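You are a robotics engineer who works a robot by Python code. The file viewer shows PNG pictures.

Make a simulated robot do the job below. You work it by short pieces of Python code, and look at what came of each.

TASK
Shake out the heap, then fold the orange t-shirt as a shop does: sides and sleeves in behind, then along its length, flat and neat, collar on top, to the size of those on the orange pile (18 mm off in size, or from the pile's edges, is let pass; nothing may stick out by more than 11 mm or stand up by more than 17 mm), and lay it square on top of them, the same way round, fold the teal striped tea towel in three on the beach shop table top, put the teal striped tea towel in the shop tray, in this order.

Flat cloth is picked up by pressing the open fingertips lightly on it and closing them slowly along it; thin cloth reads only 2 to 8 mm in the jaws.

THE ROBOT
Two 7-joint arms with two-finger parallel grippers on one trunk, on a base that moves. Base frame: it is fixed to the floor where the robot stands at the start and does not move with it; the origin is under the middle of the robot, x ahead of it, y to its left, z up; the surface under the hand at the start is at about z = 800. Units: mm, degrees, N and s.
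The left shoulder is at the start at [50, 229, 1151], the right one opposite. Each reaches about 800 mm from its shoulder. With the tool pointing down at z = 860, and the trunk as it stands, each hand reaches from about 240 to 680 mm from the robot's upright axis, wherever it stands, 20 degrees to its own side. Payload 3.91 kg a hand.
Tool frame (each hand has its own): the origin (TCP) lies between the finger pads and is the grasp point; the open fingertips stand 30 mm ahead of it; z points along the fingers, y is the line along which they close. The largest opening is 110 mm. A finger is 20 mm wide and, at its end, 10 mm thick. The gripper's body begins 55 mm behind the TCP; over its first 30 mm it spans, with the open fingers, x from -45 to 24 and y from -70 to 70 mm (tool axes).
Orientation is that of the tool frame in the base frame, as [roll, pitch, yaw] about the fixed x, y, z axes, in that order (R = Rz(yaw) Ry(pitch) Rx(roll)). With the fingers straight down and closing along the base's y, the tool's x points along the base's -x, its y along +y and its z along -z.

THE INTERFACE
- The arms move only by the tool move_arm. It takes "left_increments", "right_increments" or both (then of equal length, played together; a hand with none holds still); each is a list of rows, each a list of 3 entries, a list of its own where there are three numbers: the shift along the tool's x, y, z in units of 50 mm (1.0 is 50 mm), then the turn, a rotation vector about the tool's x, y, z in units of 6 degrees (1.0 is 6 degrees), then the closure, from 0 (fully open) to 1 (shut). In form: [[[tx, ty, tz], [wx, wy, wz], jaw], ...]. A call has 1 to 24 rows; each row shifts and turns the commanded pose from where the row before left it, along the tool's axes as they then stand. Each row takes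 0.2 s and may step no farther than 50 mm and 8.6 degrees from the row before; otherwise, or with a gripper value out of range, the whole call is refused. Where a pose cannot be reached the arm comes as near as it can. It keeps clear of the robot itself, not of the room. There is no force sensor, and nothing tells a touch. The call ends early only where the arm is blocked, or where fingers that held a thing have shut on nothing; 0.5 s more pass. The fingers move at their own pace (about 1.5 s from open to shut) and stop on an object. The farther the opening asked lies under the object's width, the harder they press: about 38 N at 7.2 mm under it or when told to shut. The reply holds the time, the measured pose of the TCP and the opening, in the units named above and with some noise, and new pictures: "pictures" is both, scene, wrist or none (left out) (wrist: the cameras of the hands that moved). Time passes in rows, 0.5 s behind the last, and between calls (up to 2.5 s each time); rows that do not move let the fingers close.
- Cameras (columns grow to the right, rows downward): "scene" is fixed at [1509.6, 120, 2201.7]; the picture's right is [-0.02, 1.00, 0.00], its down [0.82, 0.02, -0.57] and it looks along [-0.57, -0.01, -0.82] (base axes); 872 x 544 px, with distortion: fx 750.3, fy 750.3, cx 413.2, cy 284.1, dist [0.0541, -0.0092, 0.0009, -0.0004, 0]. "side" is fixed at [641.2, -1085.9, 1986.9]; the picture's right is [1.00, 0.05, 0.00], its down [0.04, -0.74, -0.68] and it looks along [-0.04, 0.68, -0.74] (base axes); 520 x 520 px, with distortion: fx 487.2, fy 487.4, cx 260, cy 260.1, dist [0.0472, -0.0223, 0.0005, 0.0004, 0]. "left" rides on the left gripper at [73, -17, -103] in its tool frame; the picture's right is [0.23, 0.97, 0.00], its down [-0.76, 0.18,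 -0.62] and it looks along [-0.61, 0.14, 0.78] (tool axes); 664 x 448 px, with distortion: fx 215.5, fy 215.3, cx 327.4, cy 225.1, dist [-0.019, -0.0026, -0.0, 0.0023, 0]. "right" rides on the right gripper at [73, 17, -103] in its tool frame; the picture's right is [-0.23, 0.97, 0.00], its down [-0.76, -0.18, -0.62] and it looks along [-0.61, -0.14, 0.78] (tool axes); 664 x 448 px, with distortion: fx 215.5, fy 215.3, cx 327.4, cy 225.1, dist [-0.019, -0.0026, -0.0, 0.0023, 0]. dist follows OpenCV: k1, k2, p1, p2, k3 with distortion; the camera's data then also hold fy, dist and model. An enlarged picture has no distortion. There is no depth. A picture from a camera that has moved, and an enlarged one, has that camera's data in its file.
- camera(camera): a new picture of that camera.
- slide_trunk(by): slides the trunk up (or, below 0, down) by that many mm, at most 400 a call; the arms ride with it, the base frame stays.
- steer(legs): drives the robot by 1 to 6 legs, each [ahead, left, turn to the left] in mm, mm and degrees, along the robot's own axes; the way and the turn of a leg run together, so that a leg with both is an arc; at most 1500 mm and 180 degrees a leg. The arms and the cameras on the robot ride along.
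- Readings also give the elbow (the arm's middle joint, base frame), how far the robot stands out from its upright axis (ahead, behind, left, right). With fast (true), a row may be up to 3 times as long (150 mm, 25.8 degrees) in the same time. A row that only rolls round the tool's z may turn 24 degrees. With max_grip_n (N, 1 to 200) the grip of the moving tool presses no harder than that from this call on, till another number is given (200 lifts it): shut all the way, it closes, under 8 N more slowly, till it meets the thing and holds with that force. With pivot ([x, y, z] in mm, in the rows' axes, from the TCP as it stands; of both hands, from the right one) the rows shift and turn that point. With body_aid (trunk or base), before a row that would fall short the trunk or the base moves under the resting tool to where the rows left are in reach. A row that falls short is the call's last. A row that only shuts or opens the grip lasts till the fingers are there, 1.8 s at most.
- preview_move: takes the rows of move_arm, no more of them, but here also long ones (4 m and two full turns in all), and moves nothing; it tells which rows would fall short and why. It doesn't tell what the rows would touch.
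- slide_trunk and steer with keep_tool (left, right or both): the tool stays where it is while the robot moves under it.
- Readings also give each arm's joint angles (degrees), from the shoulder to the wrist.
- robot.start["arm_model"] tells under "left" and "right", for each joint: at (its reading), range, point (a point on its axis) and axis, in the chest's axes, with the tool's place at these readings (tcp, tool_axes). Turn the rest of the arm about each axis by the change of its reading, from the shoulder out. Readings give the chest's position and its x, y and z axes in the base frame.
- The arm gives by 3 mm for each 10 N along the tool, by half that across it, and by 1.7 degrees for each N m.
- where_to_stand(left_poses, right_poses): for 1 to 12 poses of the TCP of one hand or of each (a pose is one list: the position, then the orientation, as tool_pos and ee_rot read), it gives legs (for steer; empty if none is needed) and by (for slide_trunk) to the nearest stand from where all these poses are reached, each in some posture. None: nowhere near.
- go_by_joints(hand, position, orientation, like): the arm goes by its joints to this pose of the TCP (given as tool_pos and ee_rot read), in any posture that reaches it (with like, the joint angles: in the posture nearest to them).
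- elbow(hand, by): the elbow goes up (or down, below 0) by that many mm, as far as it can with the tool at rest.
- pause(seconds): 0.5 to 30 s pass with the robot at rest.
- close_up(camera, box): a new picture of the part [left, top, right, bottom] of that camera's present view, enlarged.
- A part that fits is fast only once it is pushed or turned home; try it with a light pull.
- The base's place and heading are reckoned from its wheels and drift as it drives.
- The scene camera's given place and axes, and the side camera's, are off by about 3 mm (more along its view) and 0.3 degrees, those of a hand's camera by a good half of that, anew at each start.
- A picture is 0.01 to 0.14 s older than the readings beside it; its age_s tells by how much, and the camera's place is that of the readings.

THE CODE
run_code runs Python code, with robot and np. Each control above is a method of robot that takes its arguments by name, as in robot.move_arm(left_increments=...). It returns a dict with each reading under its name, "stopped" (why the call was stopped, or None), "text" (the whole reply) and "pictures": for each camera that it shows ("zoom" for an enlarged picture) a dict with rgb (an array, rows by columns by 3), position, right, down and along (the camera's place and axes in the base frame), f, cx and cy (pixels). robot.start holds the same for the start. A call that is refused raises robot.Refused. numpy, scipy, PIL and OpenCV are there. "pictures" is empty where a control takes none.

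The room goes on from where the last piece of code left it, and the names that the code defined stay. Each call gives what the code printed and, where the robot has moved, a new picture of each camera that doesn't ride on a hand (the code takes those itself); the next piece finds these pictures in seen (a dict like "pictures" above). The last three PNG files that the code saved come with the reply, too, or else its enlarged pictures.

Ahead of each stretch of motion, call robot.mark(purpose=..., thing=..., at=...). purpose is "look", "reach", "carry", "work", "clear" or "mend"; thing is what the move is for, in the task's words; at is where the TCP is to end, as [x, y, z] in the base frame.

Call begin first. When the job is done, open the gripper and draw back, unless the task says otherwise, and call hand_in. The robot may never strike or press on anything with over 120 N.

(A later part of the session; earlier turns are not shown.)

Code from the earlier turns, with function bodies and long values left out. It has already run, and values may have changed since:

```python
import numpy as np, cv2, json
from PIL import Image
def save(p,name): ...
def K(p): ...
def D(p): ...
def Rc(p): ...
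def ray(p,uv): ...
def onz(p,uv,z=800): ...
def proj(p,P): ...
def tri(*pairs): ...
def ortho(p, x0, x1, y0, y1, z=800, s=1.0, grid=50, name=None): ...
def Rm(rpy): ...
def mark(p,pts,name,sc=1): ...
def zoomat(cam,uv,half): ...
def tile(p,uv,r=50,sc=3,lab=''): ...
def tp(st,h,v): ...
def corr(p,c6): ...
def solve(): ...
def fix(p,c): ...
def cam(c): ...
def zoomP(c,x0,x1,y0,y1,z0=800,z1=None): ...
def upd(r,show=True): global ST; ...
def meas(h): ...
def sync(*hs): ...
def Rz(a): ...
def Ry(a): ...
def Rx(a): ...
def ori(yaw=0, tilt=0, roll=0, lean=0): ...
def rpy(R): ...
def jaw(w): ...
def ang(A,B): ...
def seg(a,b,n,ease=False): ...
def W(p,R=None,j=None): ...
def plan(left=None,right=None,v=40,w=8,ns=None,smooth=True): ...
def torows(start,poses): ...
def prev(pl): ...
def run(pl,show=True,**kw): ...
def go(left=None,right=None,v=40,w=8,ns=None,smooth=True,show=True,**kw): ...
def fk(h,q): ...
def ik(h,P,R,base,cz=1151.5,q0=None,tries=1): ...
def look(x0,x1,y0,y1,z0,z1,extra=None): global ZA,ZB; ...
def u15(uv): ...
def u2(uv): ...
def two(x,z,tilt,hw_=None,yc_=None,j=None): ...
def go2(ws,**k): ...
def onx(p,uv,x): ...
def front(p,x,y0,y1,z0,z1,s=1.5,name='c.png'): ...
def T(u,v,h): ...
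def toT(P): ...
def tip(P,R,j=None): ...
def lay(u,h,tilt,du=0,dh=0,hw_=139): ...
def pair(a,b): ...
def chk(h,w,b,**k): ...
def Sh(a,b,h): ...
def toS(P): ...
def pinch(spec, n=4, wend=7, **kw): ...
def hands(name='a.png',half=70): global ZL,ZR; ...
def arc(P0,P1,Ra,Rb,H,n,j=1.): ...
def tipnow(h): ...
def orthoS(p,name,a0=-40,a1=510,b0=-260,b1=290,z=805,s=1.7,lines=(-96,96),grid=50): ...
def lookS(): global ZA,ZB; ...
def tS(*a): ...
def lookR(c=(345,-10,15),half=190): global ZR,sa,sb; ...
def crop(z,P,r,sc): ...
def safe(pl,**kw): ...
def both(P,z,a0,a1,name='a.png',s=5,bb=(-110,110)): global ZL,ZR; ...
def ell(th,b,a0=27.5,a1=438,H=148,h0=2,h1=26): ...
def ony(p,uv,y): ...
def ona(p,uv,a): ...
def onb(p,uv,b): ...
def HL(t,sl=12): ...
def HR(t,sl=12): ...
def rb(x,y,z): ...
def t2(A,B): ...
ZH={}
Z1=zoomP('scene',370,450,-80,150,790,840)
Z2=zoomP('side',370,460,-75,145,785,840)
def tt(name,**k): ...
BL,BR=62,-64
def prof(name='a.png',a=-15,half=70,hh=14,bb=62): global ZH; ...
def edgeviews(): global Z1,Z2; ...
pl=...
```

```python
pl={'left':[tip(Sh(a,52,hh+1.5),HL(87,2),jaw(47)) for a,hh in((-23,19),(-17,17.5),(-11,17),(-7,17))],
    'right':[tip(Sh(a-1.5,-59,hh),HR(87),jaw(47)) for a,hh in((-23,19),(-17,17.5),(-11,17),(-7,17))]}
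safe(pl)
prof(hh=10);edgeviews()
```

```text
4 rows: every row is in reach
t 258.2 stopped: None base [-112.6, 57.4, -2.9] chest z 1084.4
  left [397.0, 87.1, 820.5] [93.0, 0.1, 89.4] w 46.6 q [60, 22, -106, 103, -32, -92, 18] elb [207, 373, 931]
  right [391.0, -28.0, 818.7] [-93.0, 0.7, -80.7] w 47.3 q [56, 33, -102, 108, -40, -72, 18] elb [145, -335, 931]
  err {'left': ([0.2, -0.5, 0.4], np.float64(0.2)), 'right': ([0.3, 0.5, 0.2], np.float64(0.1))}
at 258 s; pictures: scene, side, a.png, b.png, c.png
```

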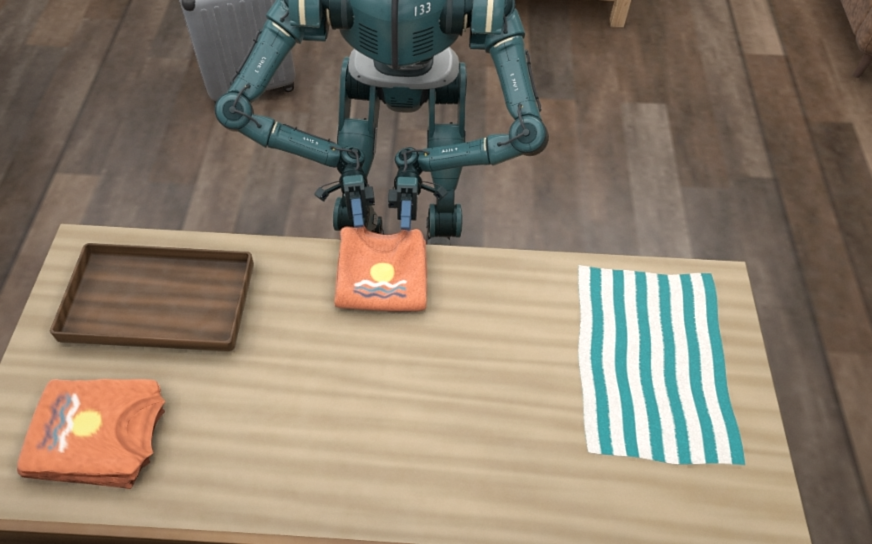

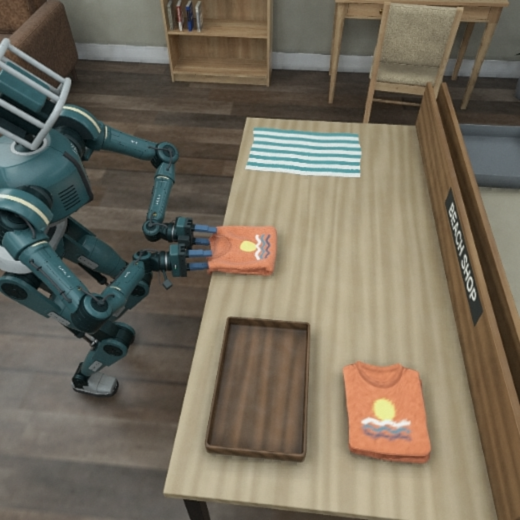

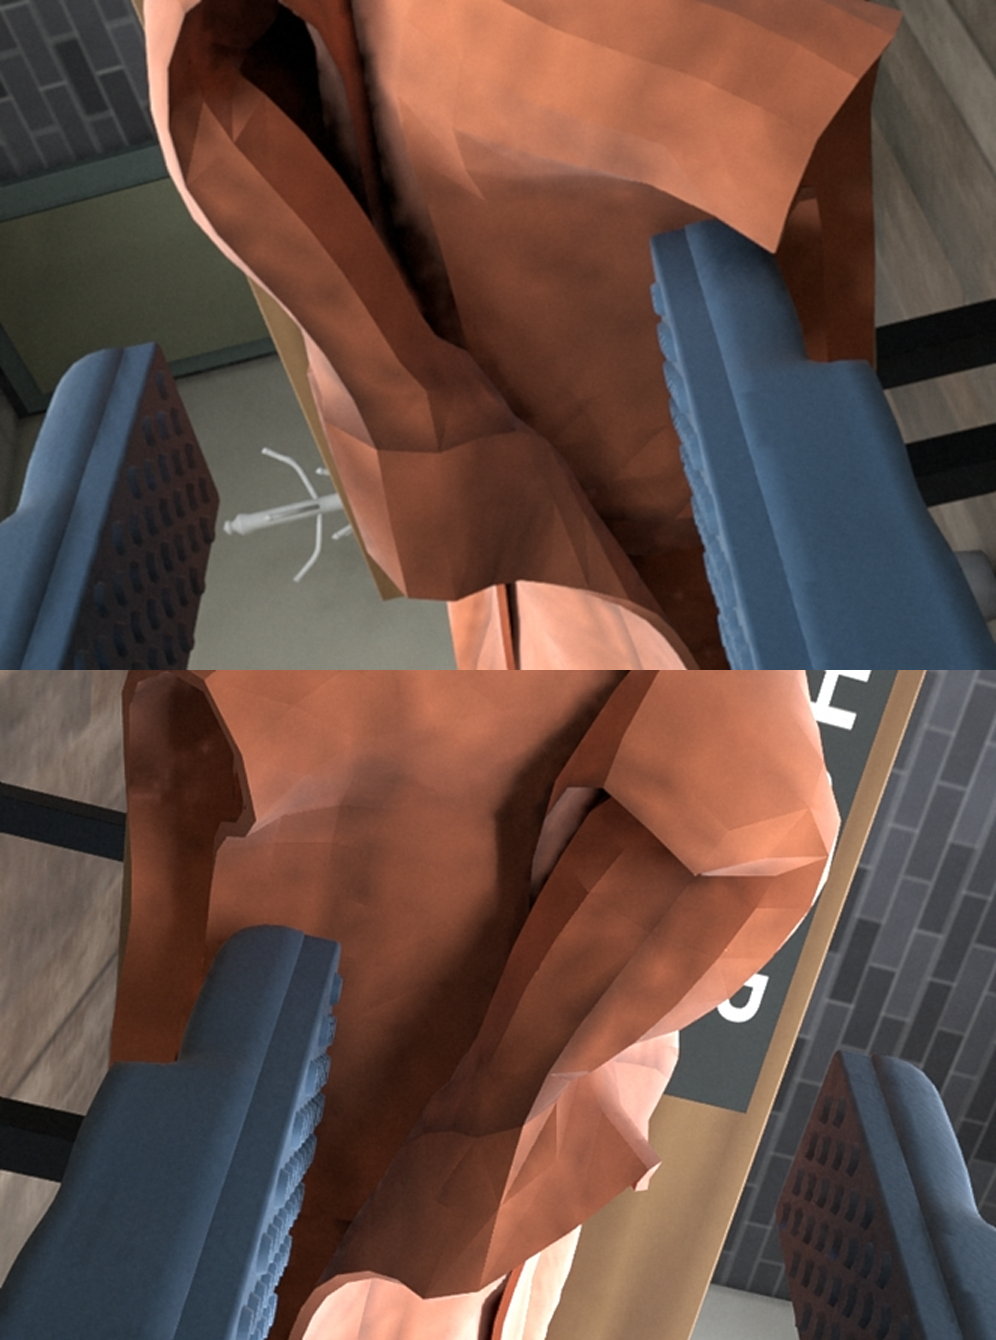

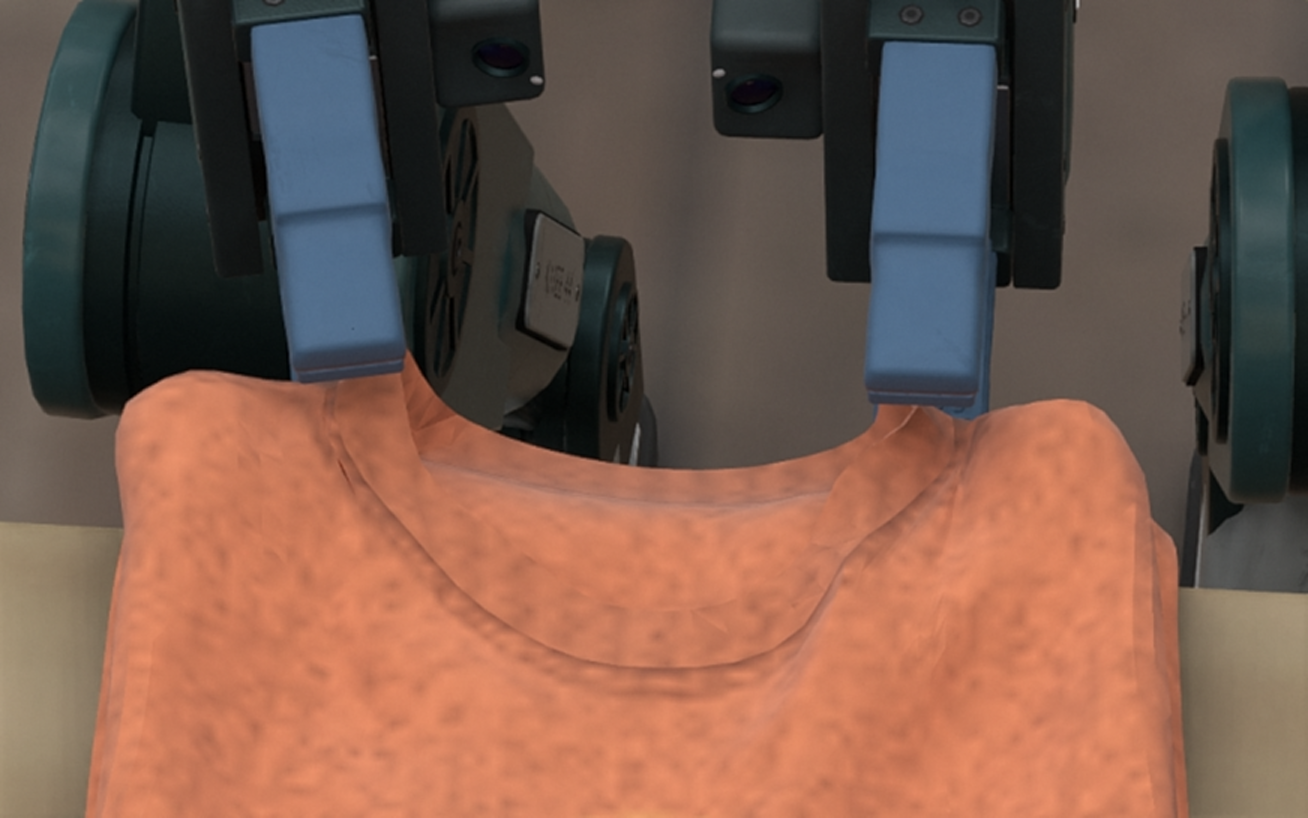

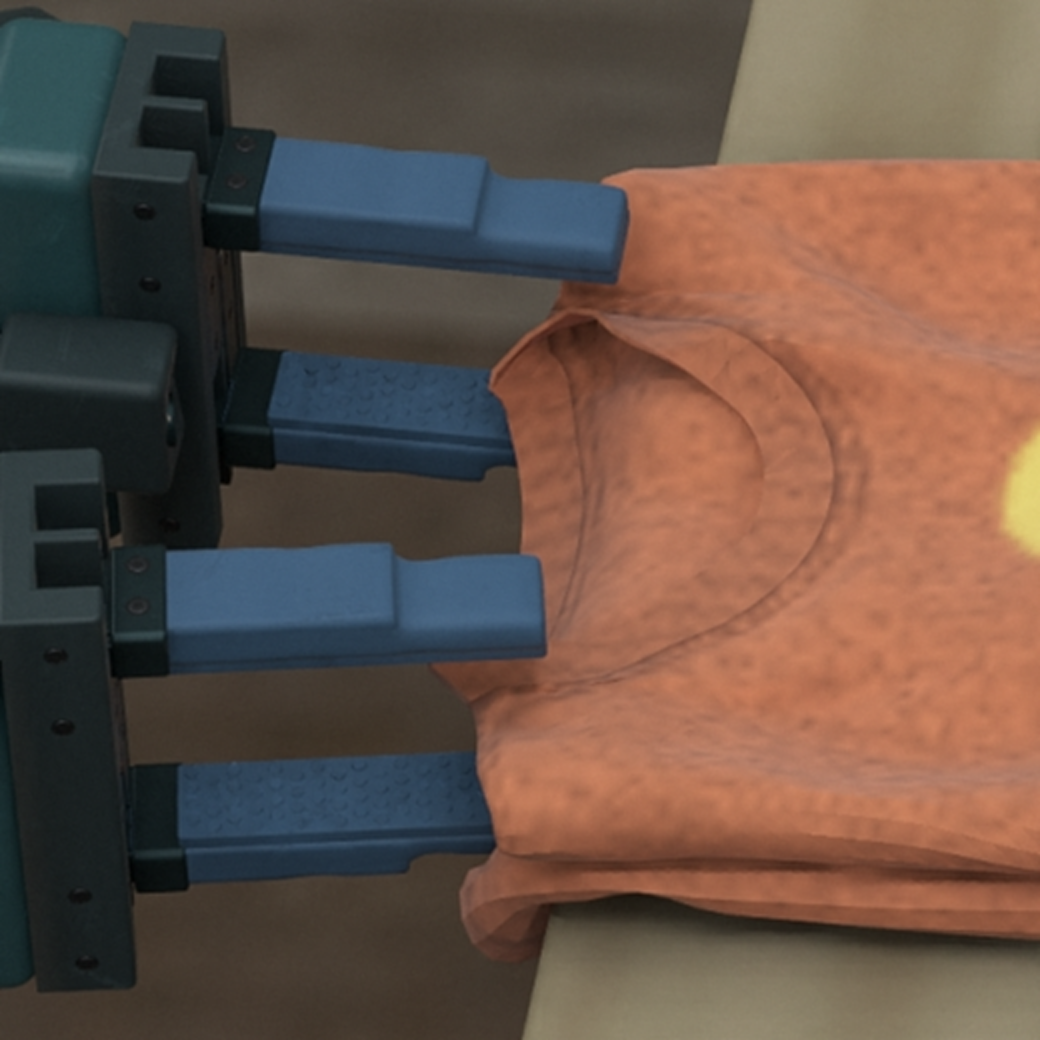

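```python
robot.mark(purpose="work",thing="orange t-shirt (take the shoulders and draw the top half level with the hem)",at=(Sh(-46,55,20)-[30,0,0]).round().tolist())
rows=((15,38),(12,29),(9,20),(6.5,12),(5,None),(5,None),(5,None))
pl={'left':[tip(Sh(-7,52,hh+1.5),HL(87,2),jaw(w) if w else 1.) for hh,w in rows],
    'right':[tip(Sh(-8.5,-59,hh),HR(87),jaw(w) if w else 1.) for hh,w in rows]}
safe(pl,max_grip_n=15)
rows=((-11,9),(-15,17),(-16,27),(-16,36))
pl={'left':[tip(Sh(a,52,hh+1.5),HL(87,2),1.) for a,hh in rows],
    'right':[tip(Sh(a-1.5,-59,hh),HR(87),1.) for a,hh in rows]}
safe(pl)
prof(hh=20);edgeviews()
```

```text
7 rows: every row is in reach
t 260.4 stopped: None base [-112.5, 57.4, -2.9] chest z 1084.5
  left [396.3, 87.6, 808.5] [92.8, 0.1, 89.5] w 4.1 q [58, 22, -106, 101, -33, -91, 19] elb [204, 370, 925]
  right [390.3, -27.9, 806.4] [-93.2, 0.8, -80.5] w 9.9 q [55, 32, -102, 106, -42, -71, 20] elb [142, -333, 925]
  err {'left': ([-0.5, 0.0, 0.4], np.float64(0.3)), 'right': ([-0.4, 0.6, -0.1], np.float64(0.3))}
4 rows: every row is in reach
t 261.9 stopped: None base [-112.5, 57.4, -2.9] chest z 1085.0
  left [388.2, 88.0, 838.9] [93.0, 0.1, 89.5] w 3.7 q [61, 23, -105, 107, -31, -94, 16] elb [209, 377, 938]
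  right [382.8, -27.8, 836.9] [-92.7, 0.7, -80.4] w 3.4 q [57, 34, -100, 112, -40, -73, 16] elb [142, -342, 935]
  err {'left': ([0.4, 0.0, -0.2], np.float64(0.2)), 'right': ([1.1, 0.2, -0.6], np.float64(0.3))}
at 264 s; pictures: scene, side, a.png, b.png, c.png
```

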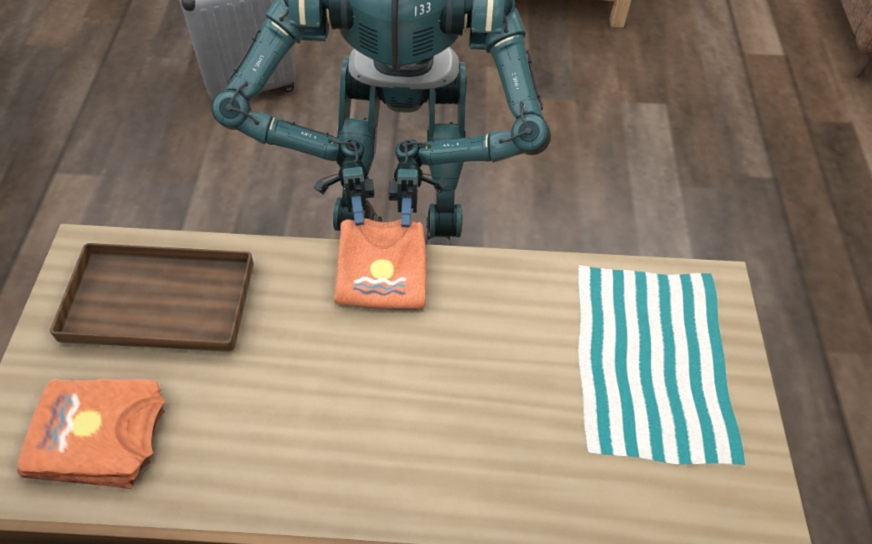

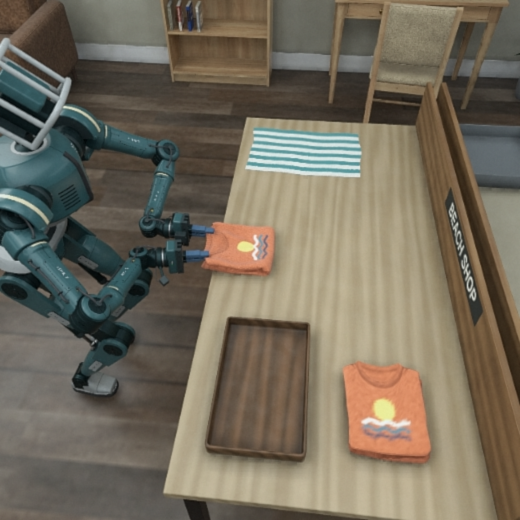

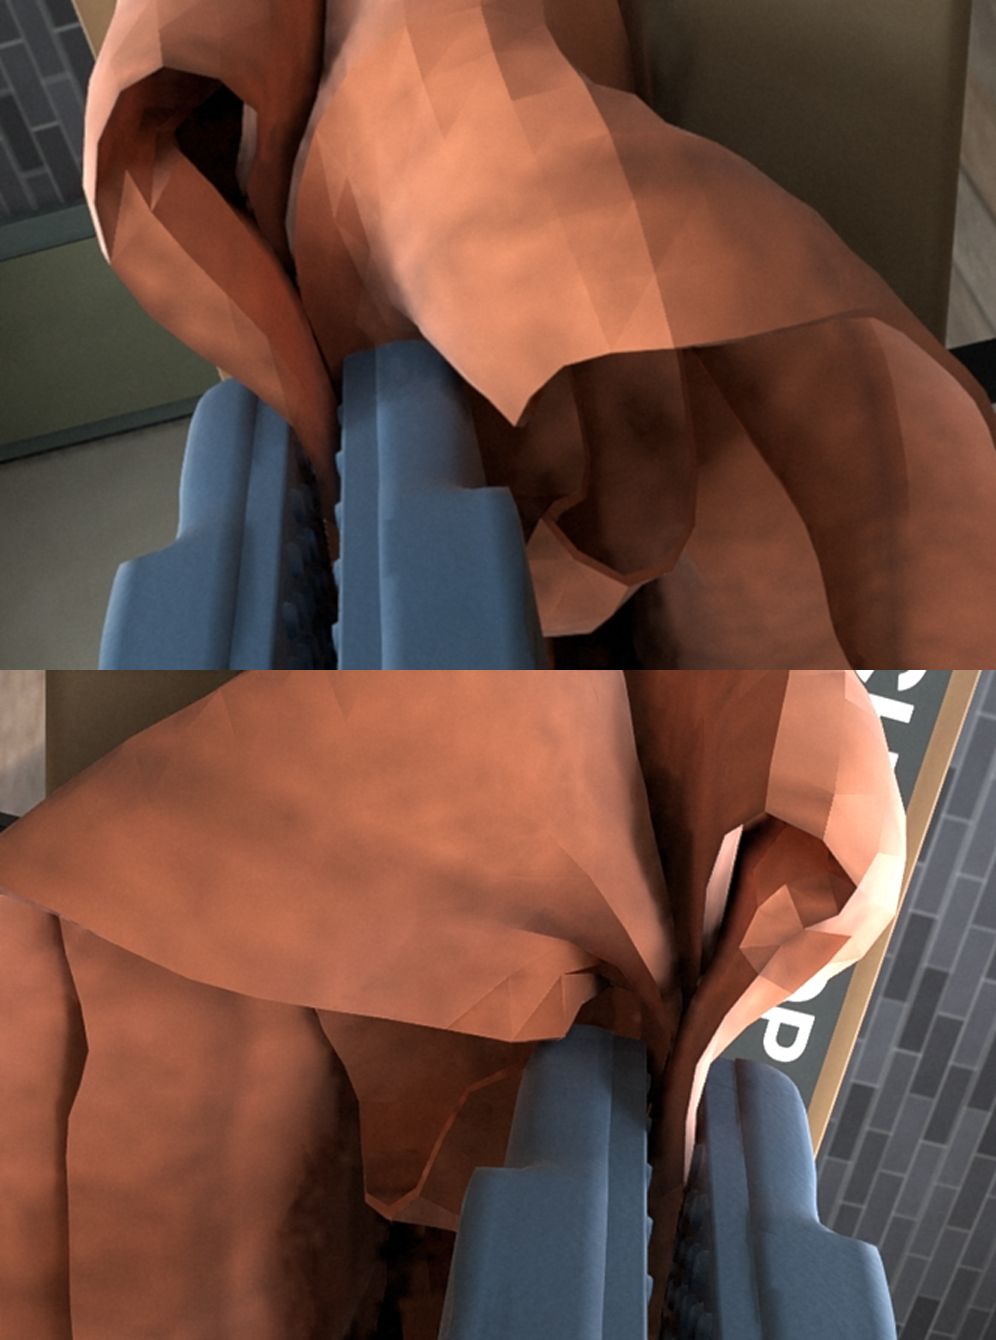

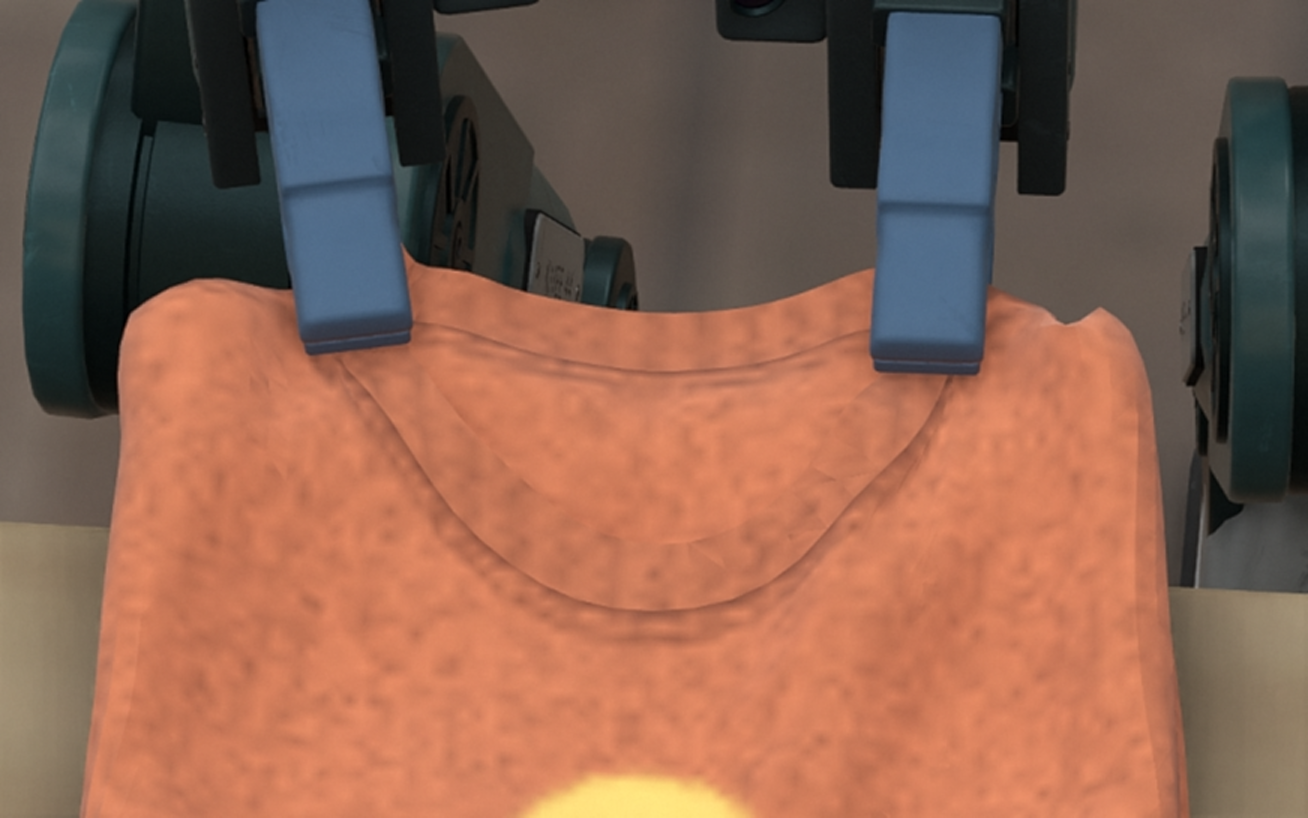

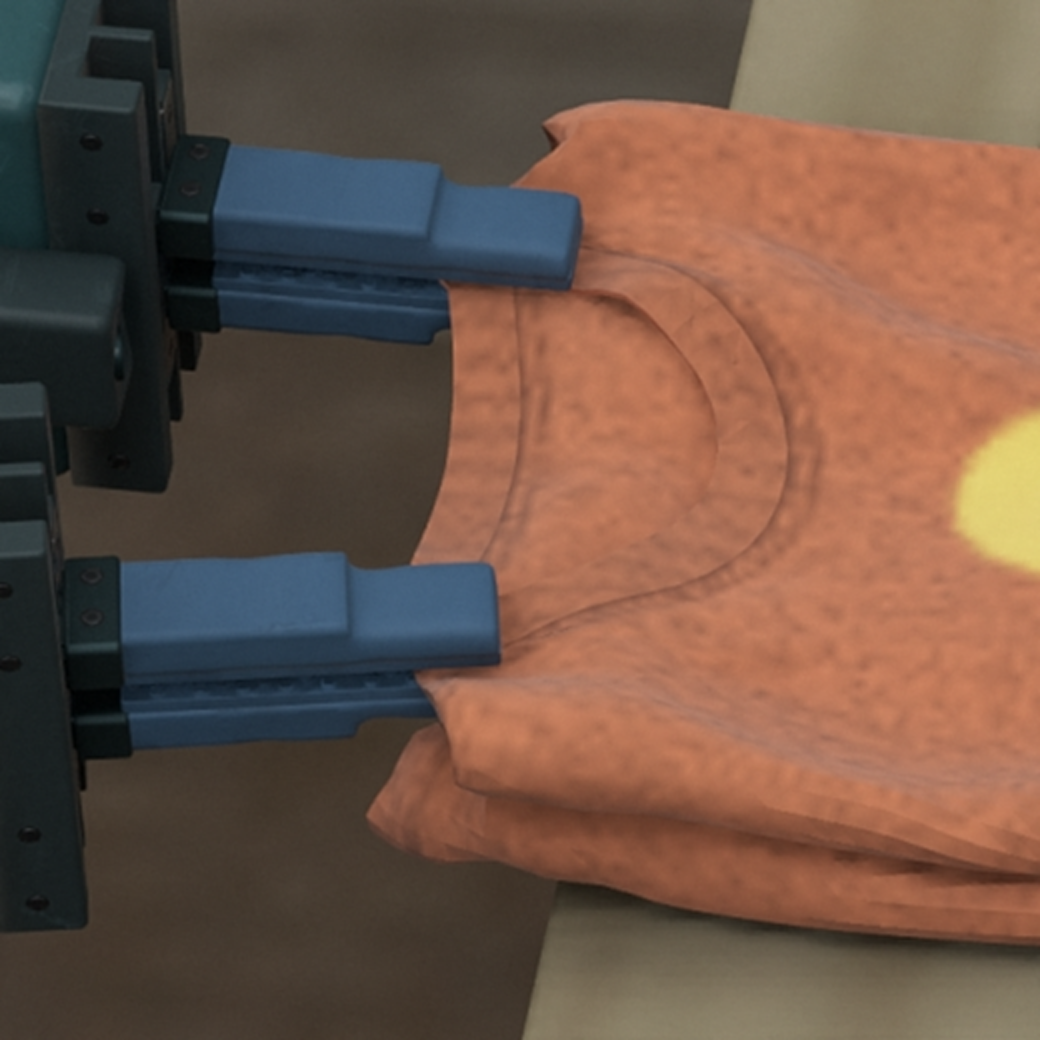

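```python
robot.mark(purpose="mend",thing="orange t-shirt (free the hem from the fingertips)",at=(Sh(-15,55,42)-[30,0,0]).round().tolist())
rows=((-15,39,10),(-14,42,16),(-14,42,16),(-14,42,16))
pl={'left':[tip(Sh(a,52,hh+1.5),HL(87,2),jaw(w)) for a,hh,w in rows],
    'right':[tip(Sh(a-1.5,-59,hh),HR(87),jaw(w)) for a,hh,w in rows]}
safe(pl)
prof(hh=20);edgeviews()
```

```text
4 rows: every row is in reach
t 264.9 stopped: None base [-112.5, 57.4, -2.9] chest z 1085.0
  left [390.6, 87.9, 845.0] [92.9, 0.2, 89.5] w 15.6 q [61, 23, -104, 108, -30, -94, 15] elb [210, 378, 941]
  right [384.5, -27.7, 843.6] [-92.7, 0.8, -80.4] w 16.3 q [57, 35, -100, 112, -39, -72, 15] elb [143, -343, 937]
  err {'left': ([0.8, 0.0, -0.1], np.float64(0.3)), 'right': ([0.8, 0.4, 0.1], np.float64(0.4))}
at 266 s; pictures: scene, side, a.png, b.png, c.png
```

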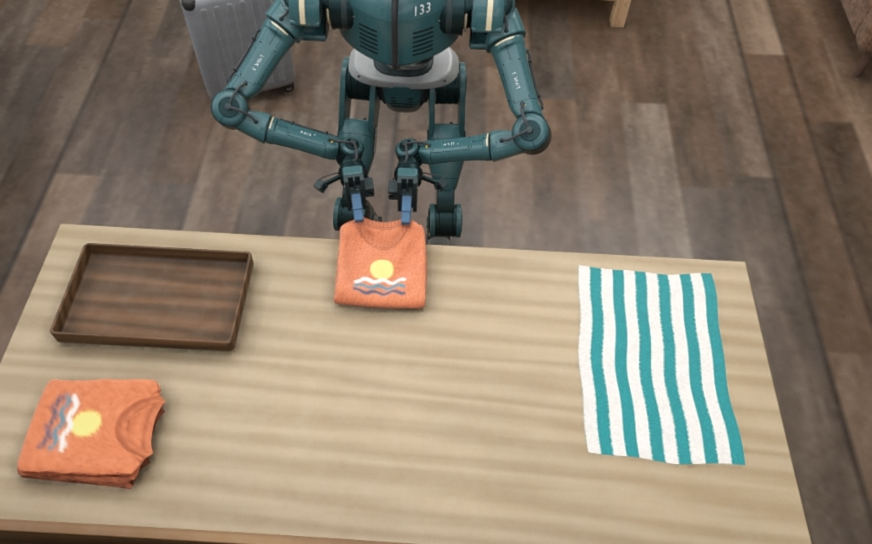

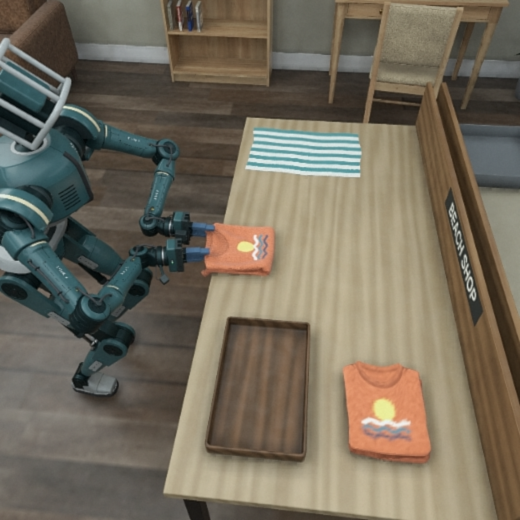

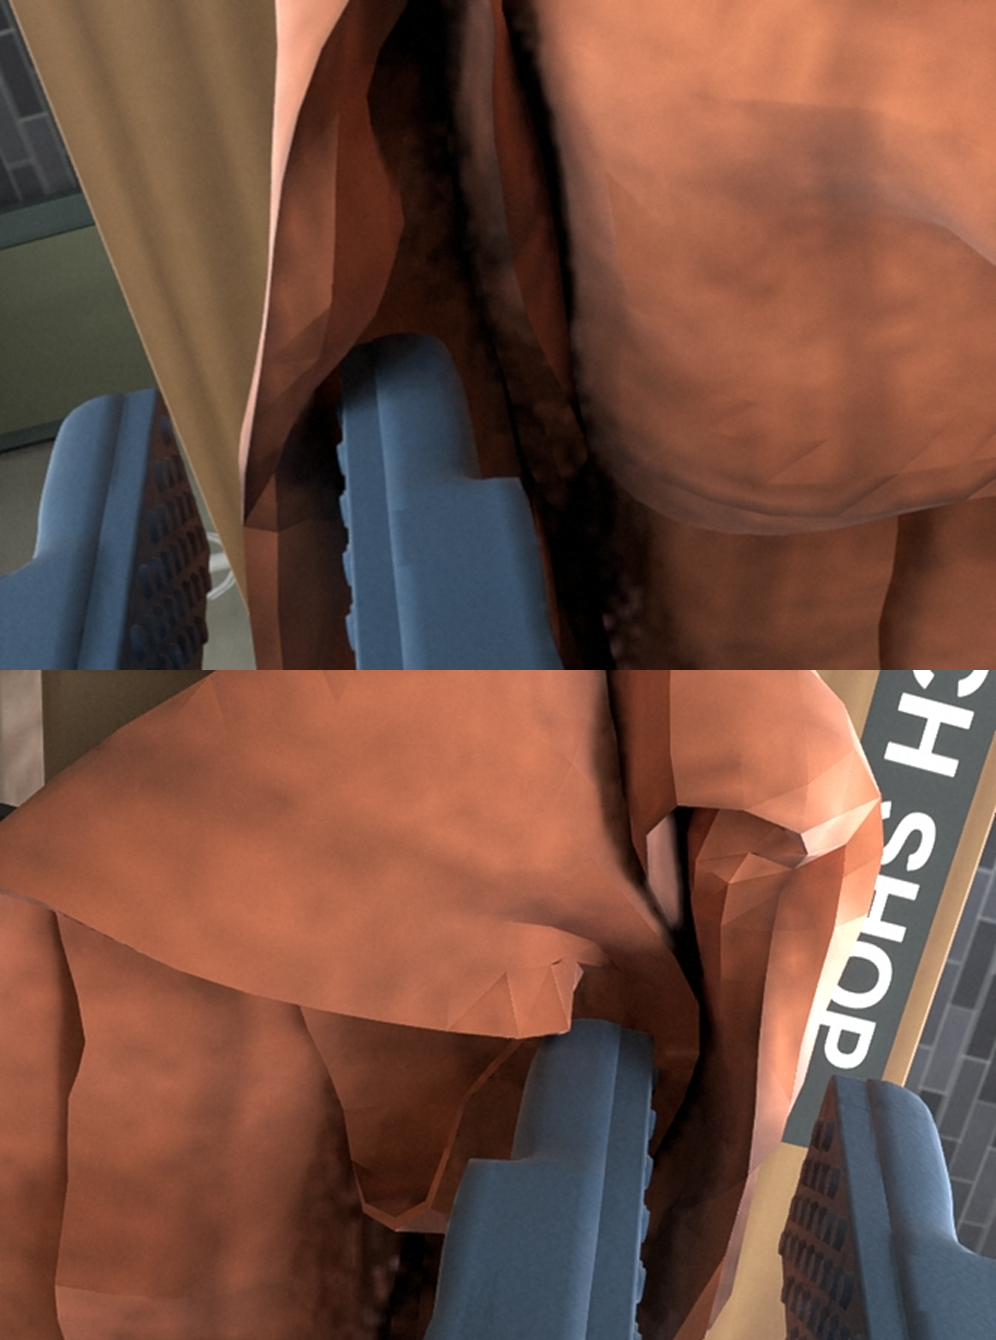

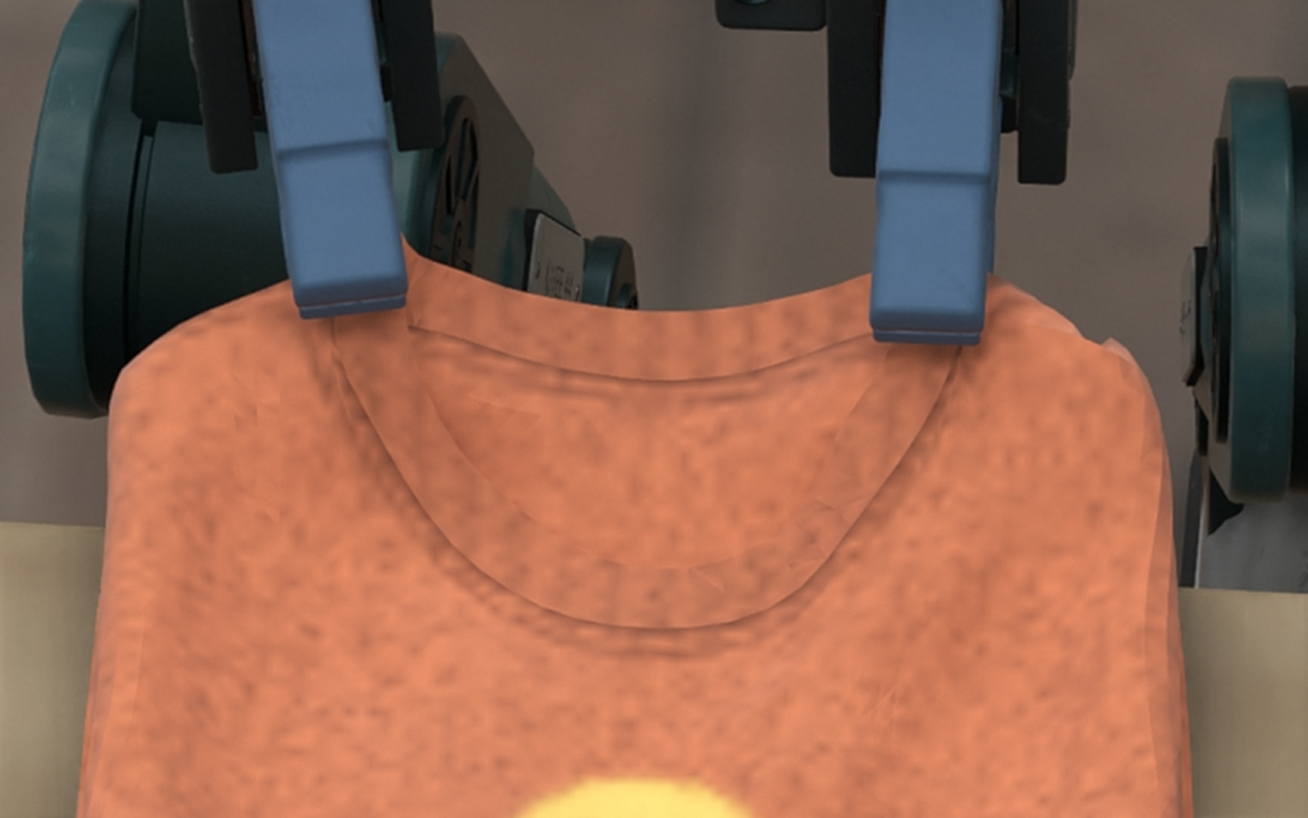

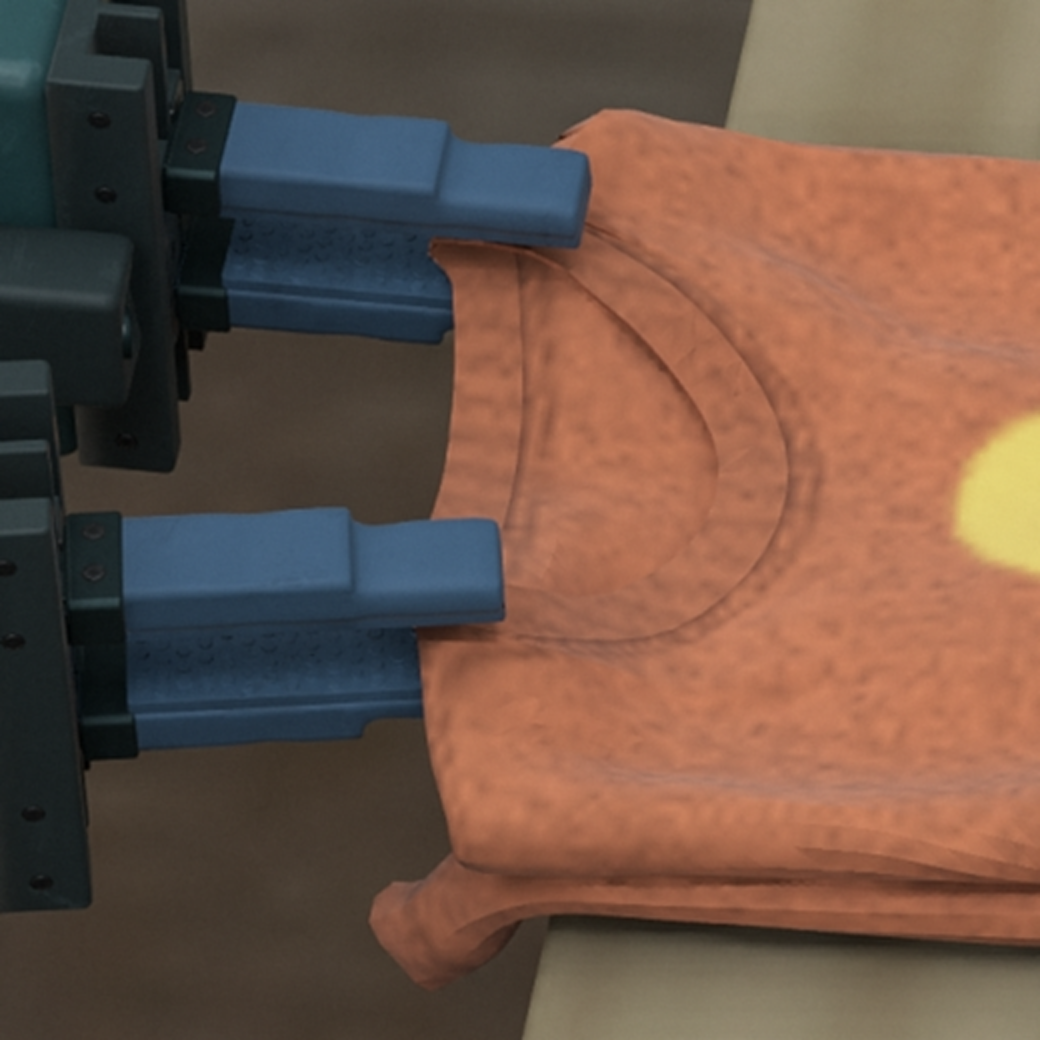

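```python
pl={'left':[tip(Sh(a,52,hh+1.5),HL(t,2),jaw(w)) for a,hh,w,t in((-16,38,20,83),(-19,32,22,79),(-22,26,22,76),(-24,22,22,75),(-24,22,22,75),(-24,22,22,75))],
    'right':[tip(Sh(-15.5,-59,hh),HR(87),jaw(w) if w else 1.) for hh,w in((39,10),(37,None),(36,None),(36,None),(36,None),(36,None))]}
safe(pl,max_grip_n=15)
prof(hh=15,a=-20);edgeviews()
```

```text
6 rows: every row is in reach
t 267.3 stopped: None base [-112.5, 57.4, -2.9] chest z 1083.4
  left [381.2, 89.1, 831.6] [104.8, -0.3, 89.3] w 21.8 q [61, 25, -100, 112, -18, -92, 10] elb [208, 385, 941]
  right [384.9, -28.2, 837.7] [-93.0, 0.8, -80.8] w 2.7 q [58, 34, -101, 112, -38, -73, 16] elb [145, -341, 938]
  err {'left': ([0.4, 0.8, 0.3], np.float64(0.3)), 'right': ([1.2, -0.1, 0.2], np.float64(0.3))}
at 268 s; pictures: scene, side, a.png, b.png, c.png
```

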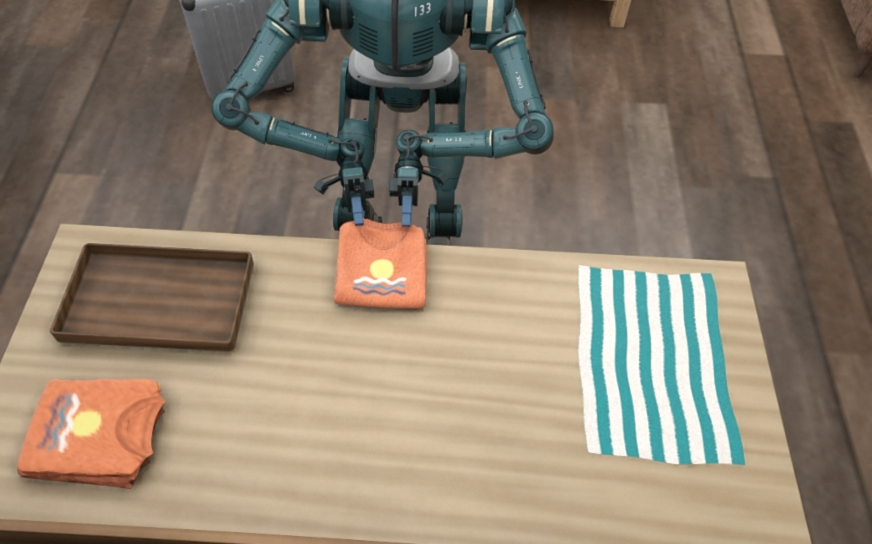

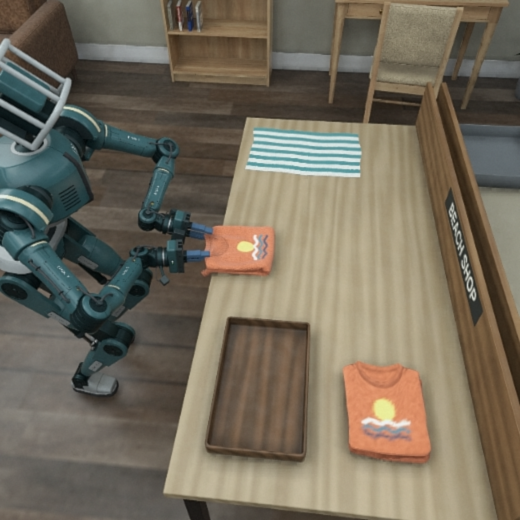

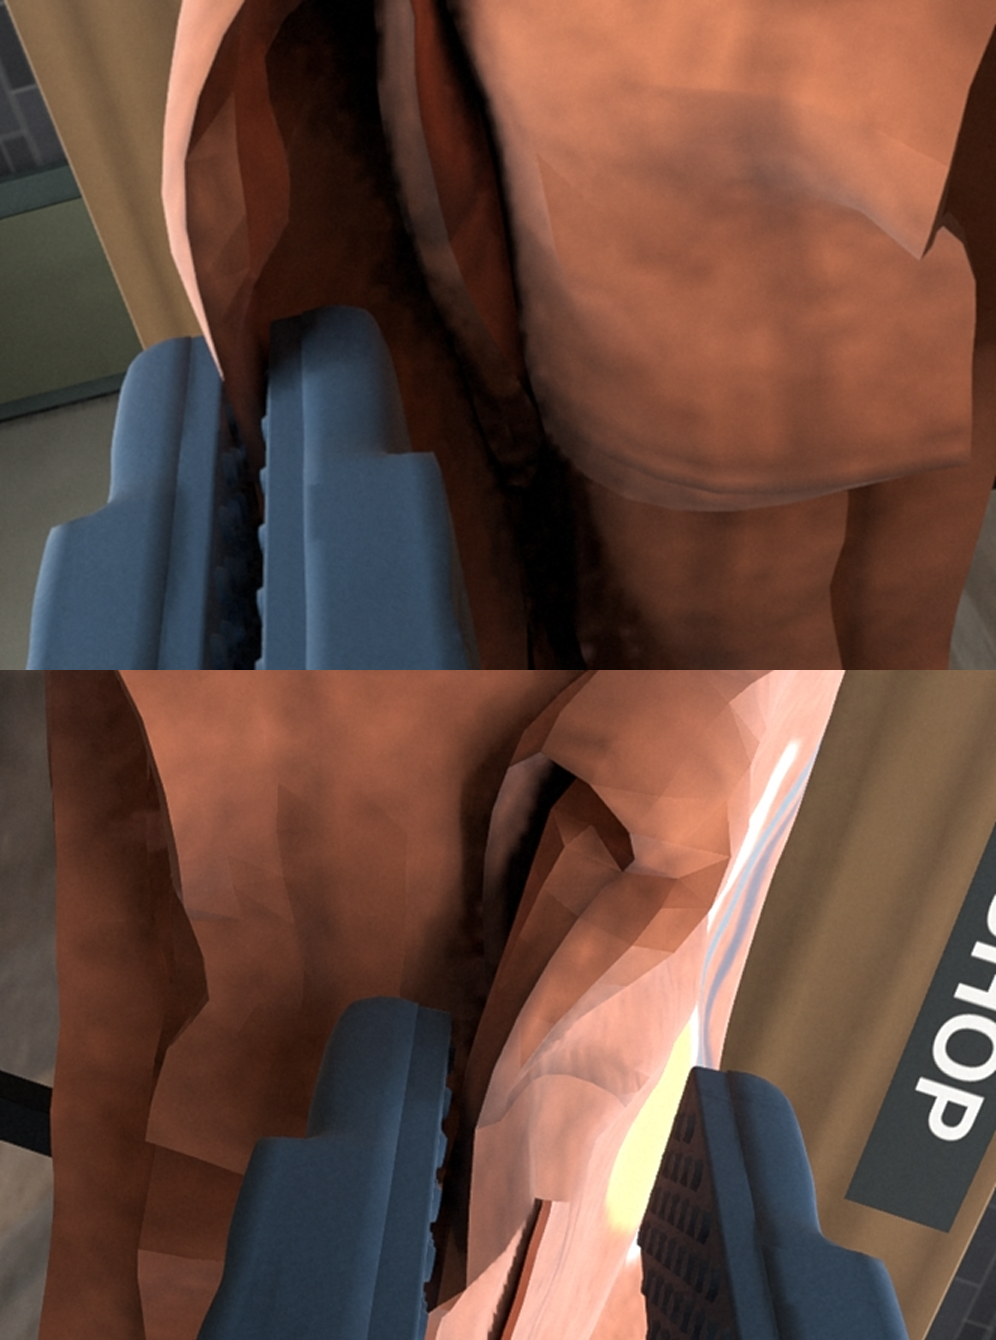

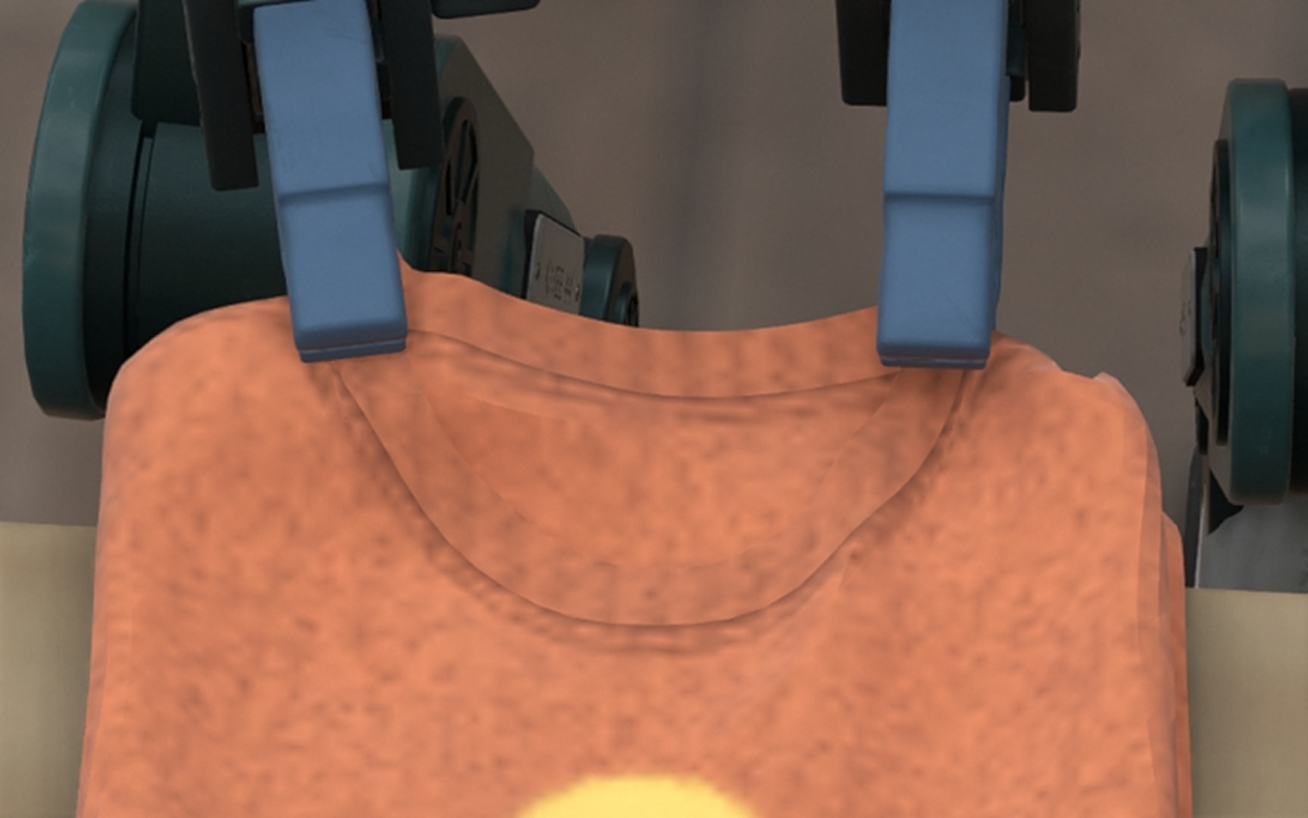

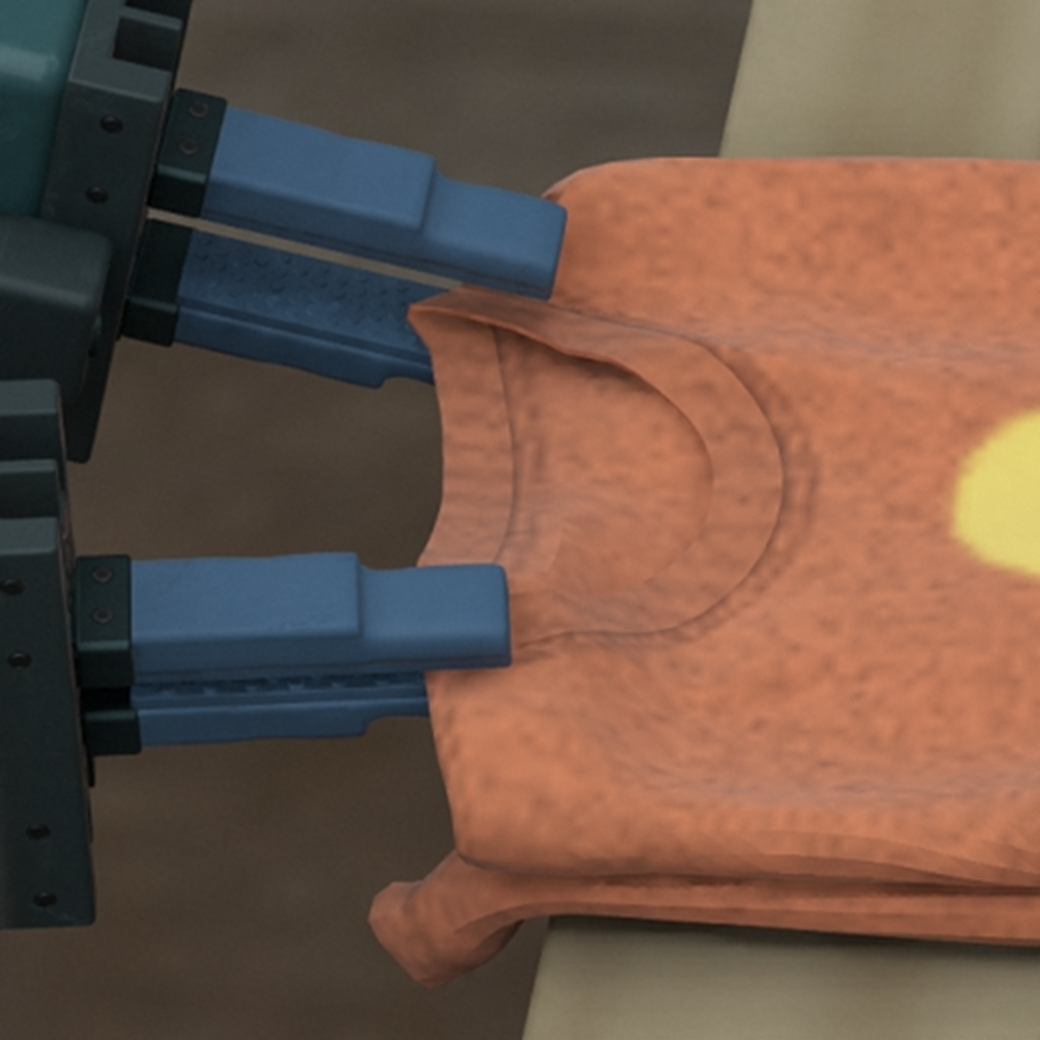

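```python
pl={'left':[tip(Sh(a,52,hh+1.5),HL(t,2),jaw(w)) for a,hh,w,t in((-24,29,20,78),(-23,36,17,82),(-21,42,15,85),(-19,44,15,87))]}
safe(pl)
prof(hh=20,a=-15)
ZA=zoomP('scene',380,680,-90,150,800,850);ZB=zoomP('side',380,680,-90,150,800,850)
Image.fromarray(cv2.resize(ZA['rgb'],None,fx=1.5,fy=1.5,interpolation=cv2.INTER_CUBIC)).save('b.png')
Image.fromarray(cv2.resize(ZB['rgb'],None,fx=1.5,fy=1.5,interpolation=cv2.INTER_CUBIC)).save('c.png')
```

```text
4 rows: every row is in reach
t 269.1 stopped: None base [-112.5, 57.4, -2.9] chest z 1083.6
  left [385.2, 88.8, 847.4] [93.1, -0.3, 89.3] w 14.6 q [62, 24, -105, 109, -30, -95, 14] elb [211, 379, 941]
  right [385.0, -28.2, 837.7] [-93.0, 0.8, -80.8] w 2.7 q [58, 34, -101, 112, -38, -73, 16] elb [145, -341, 938]
  err {'left': ([0.4, 0.7, 0.3], np.float64(0.2))}
at 269 s; pictures: scene, side, a.png, b.png, c.png
```

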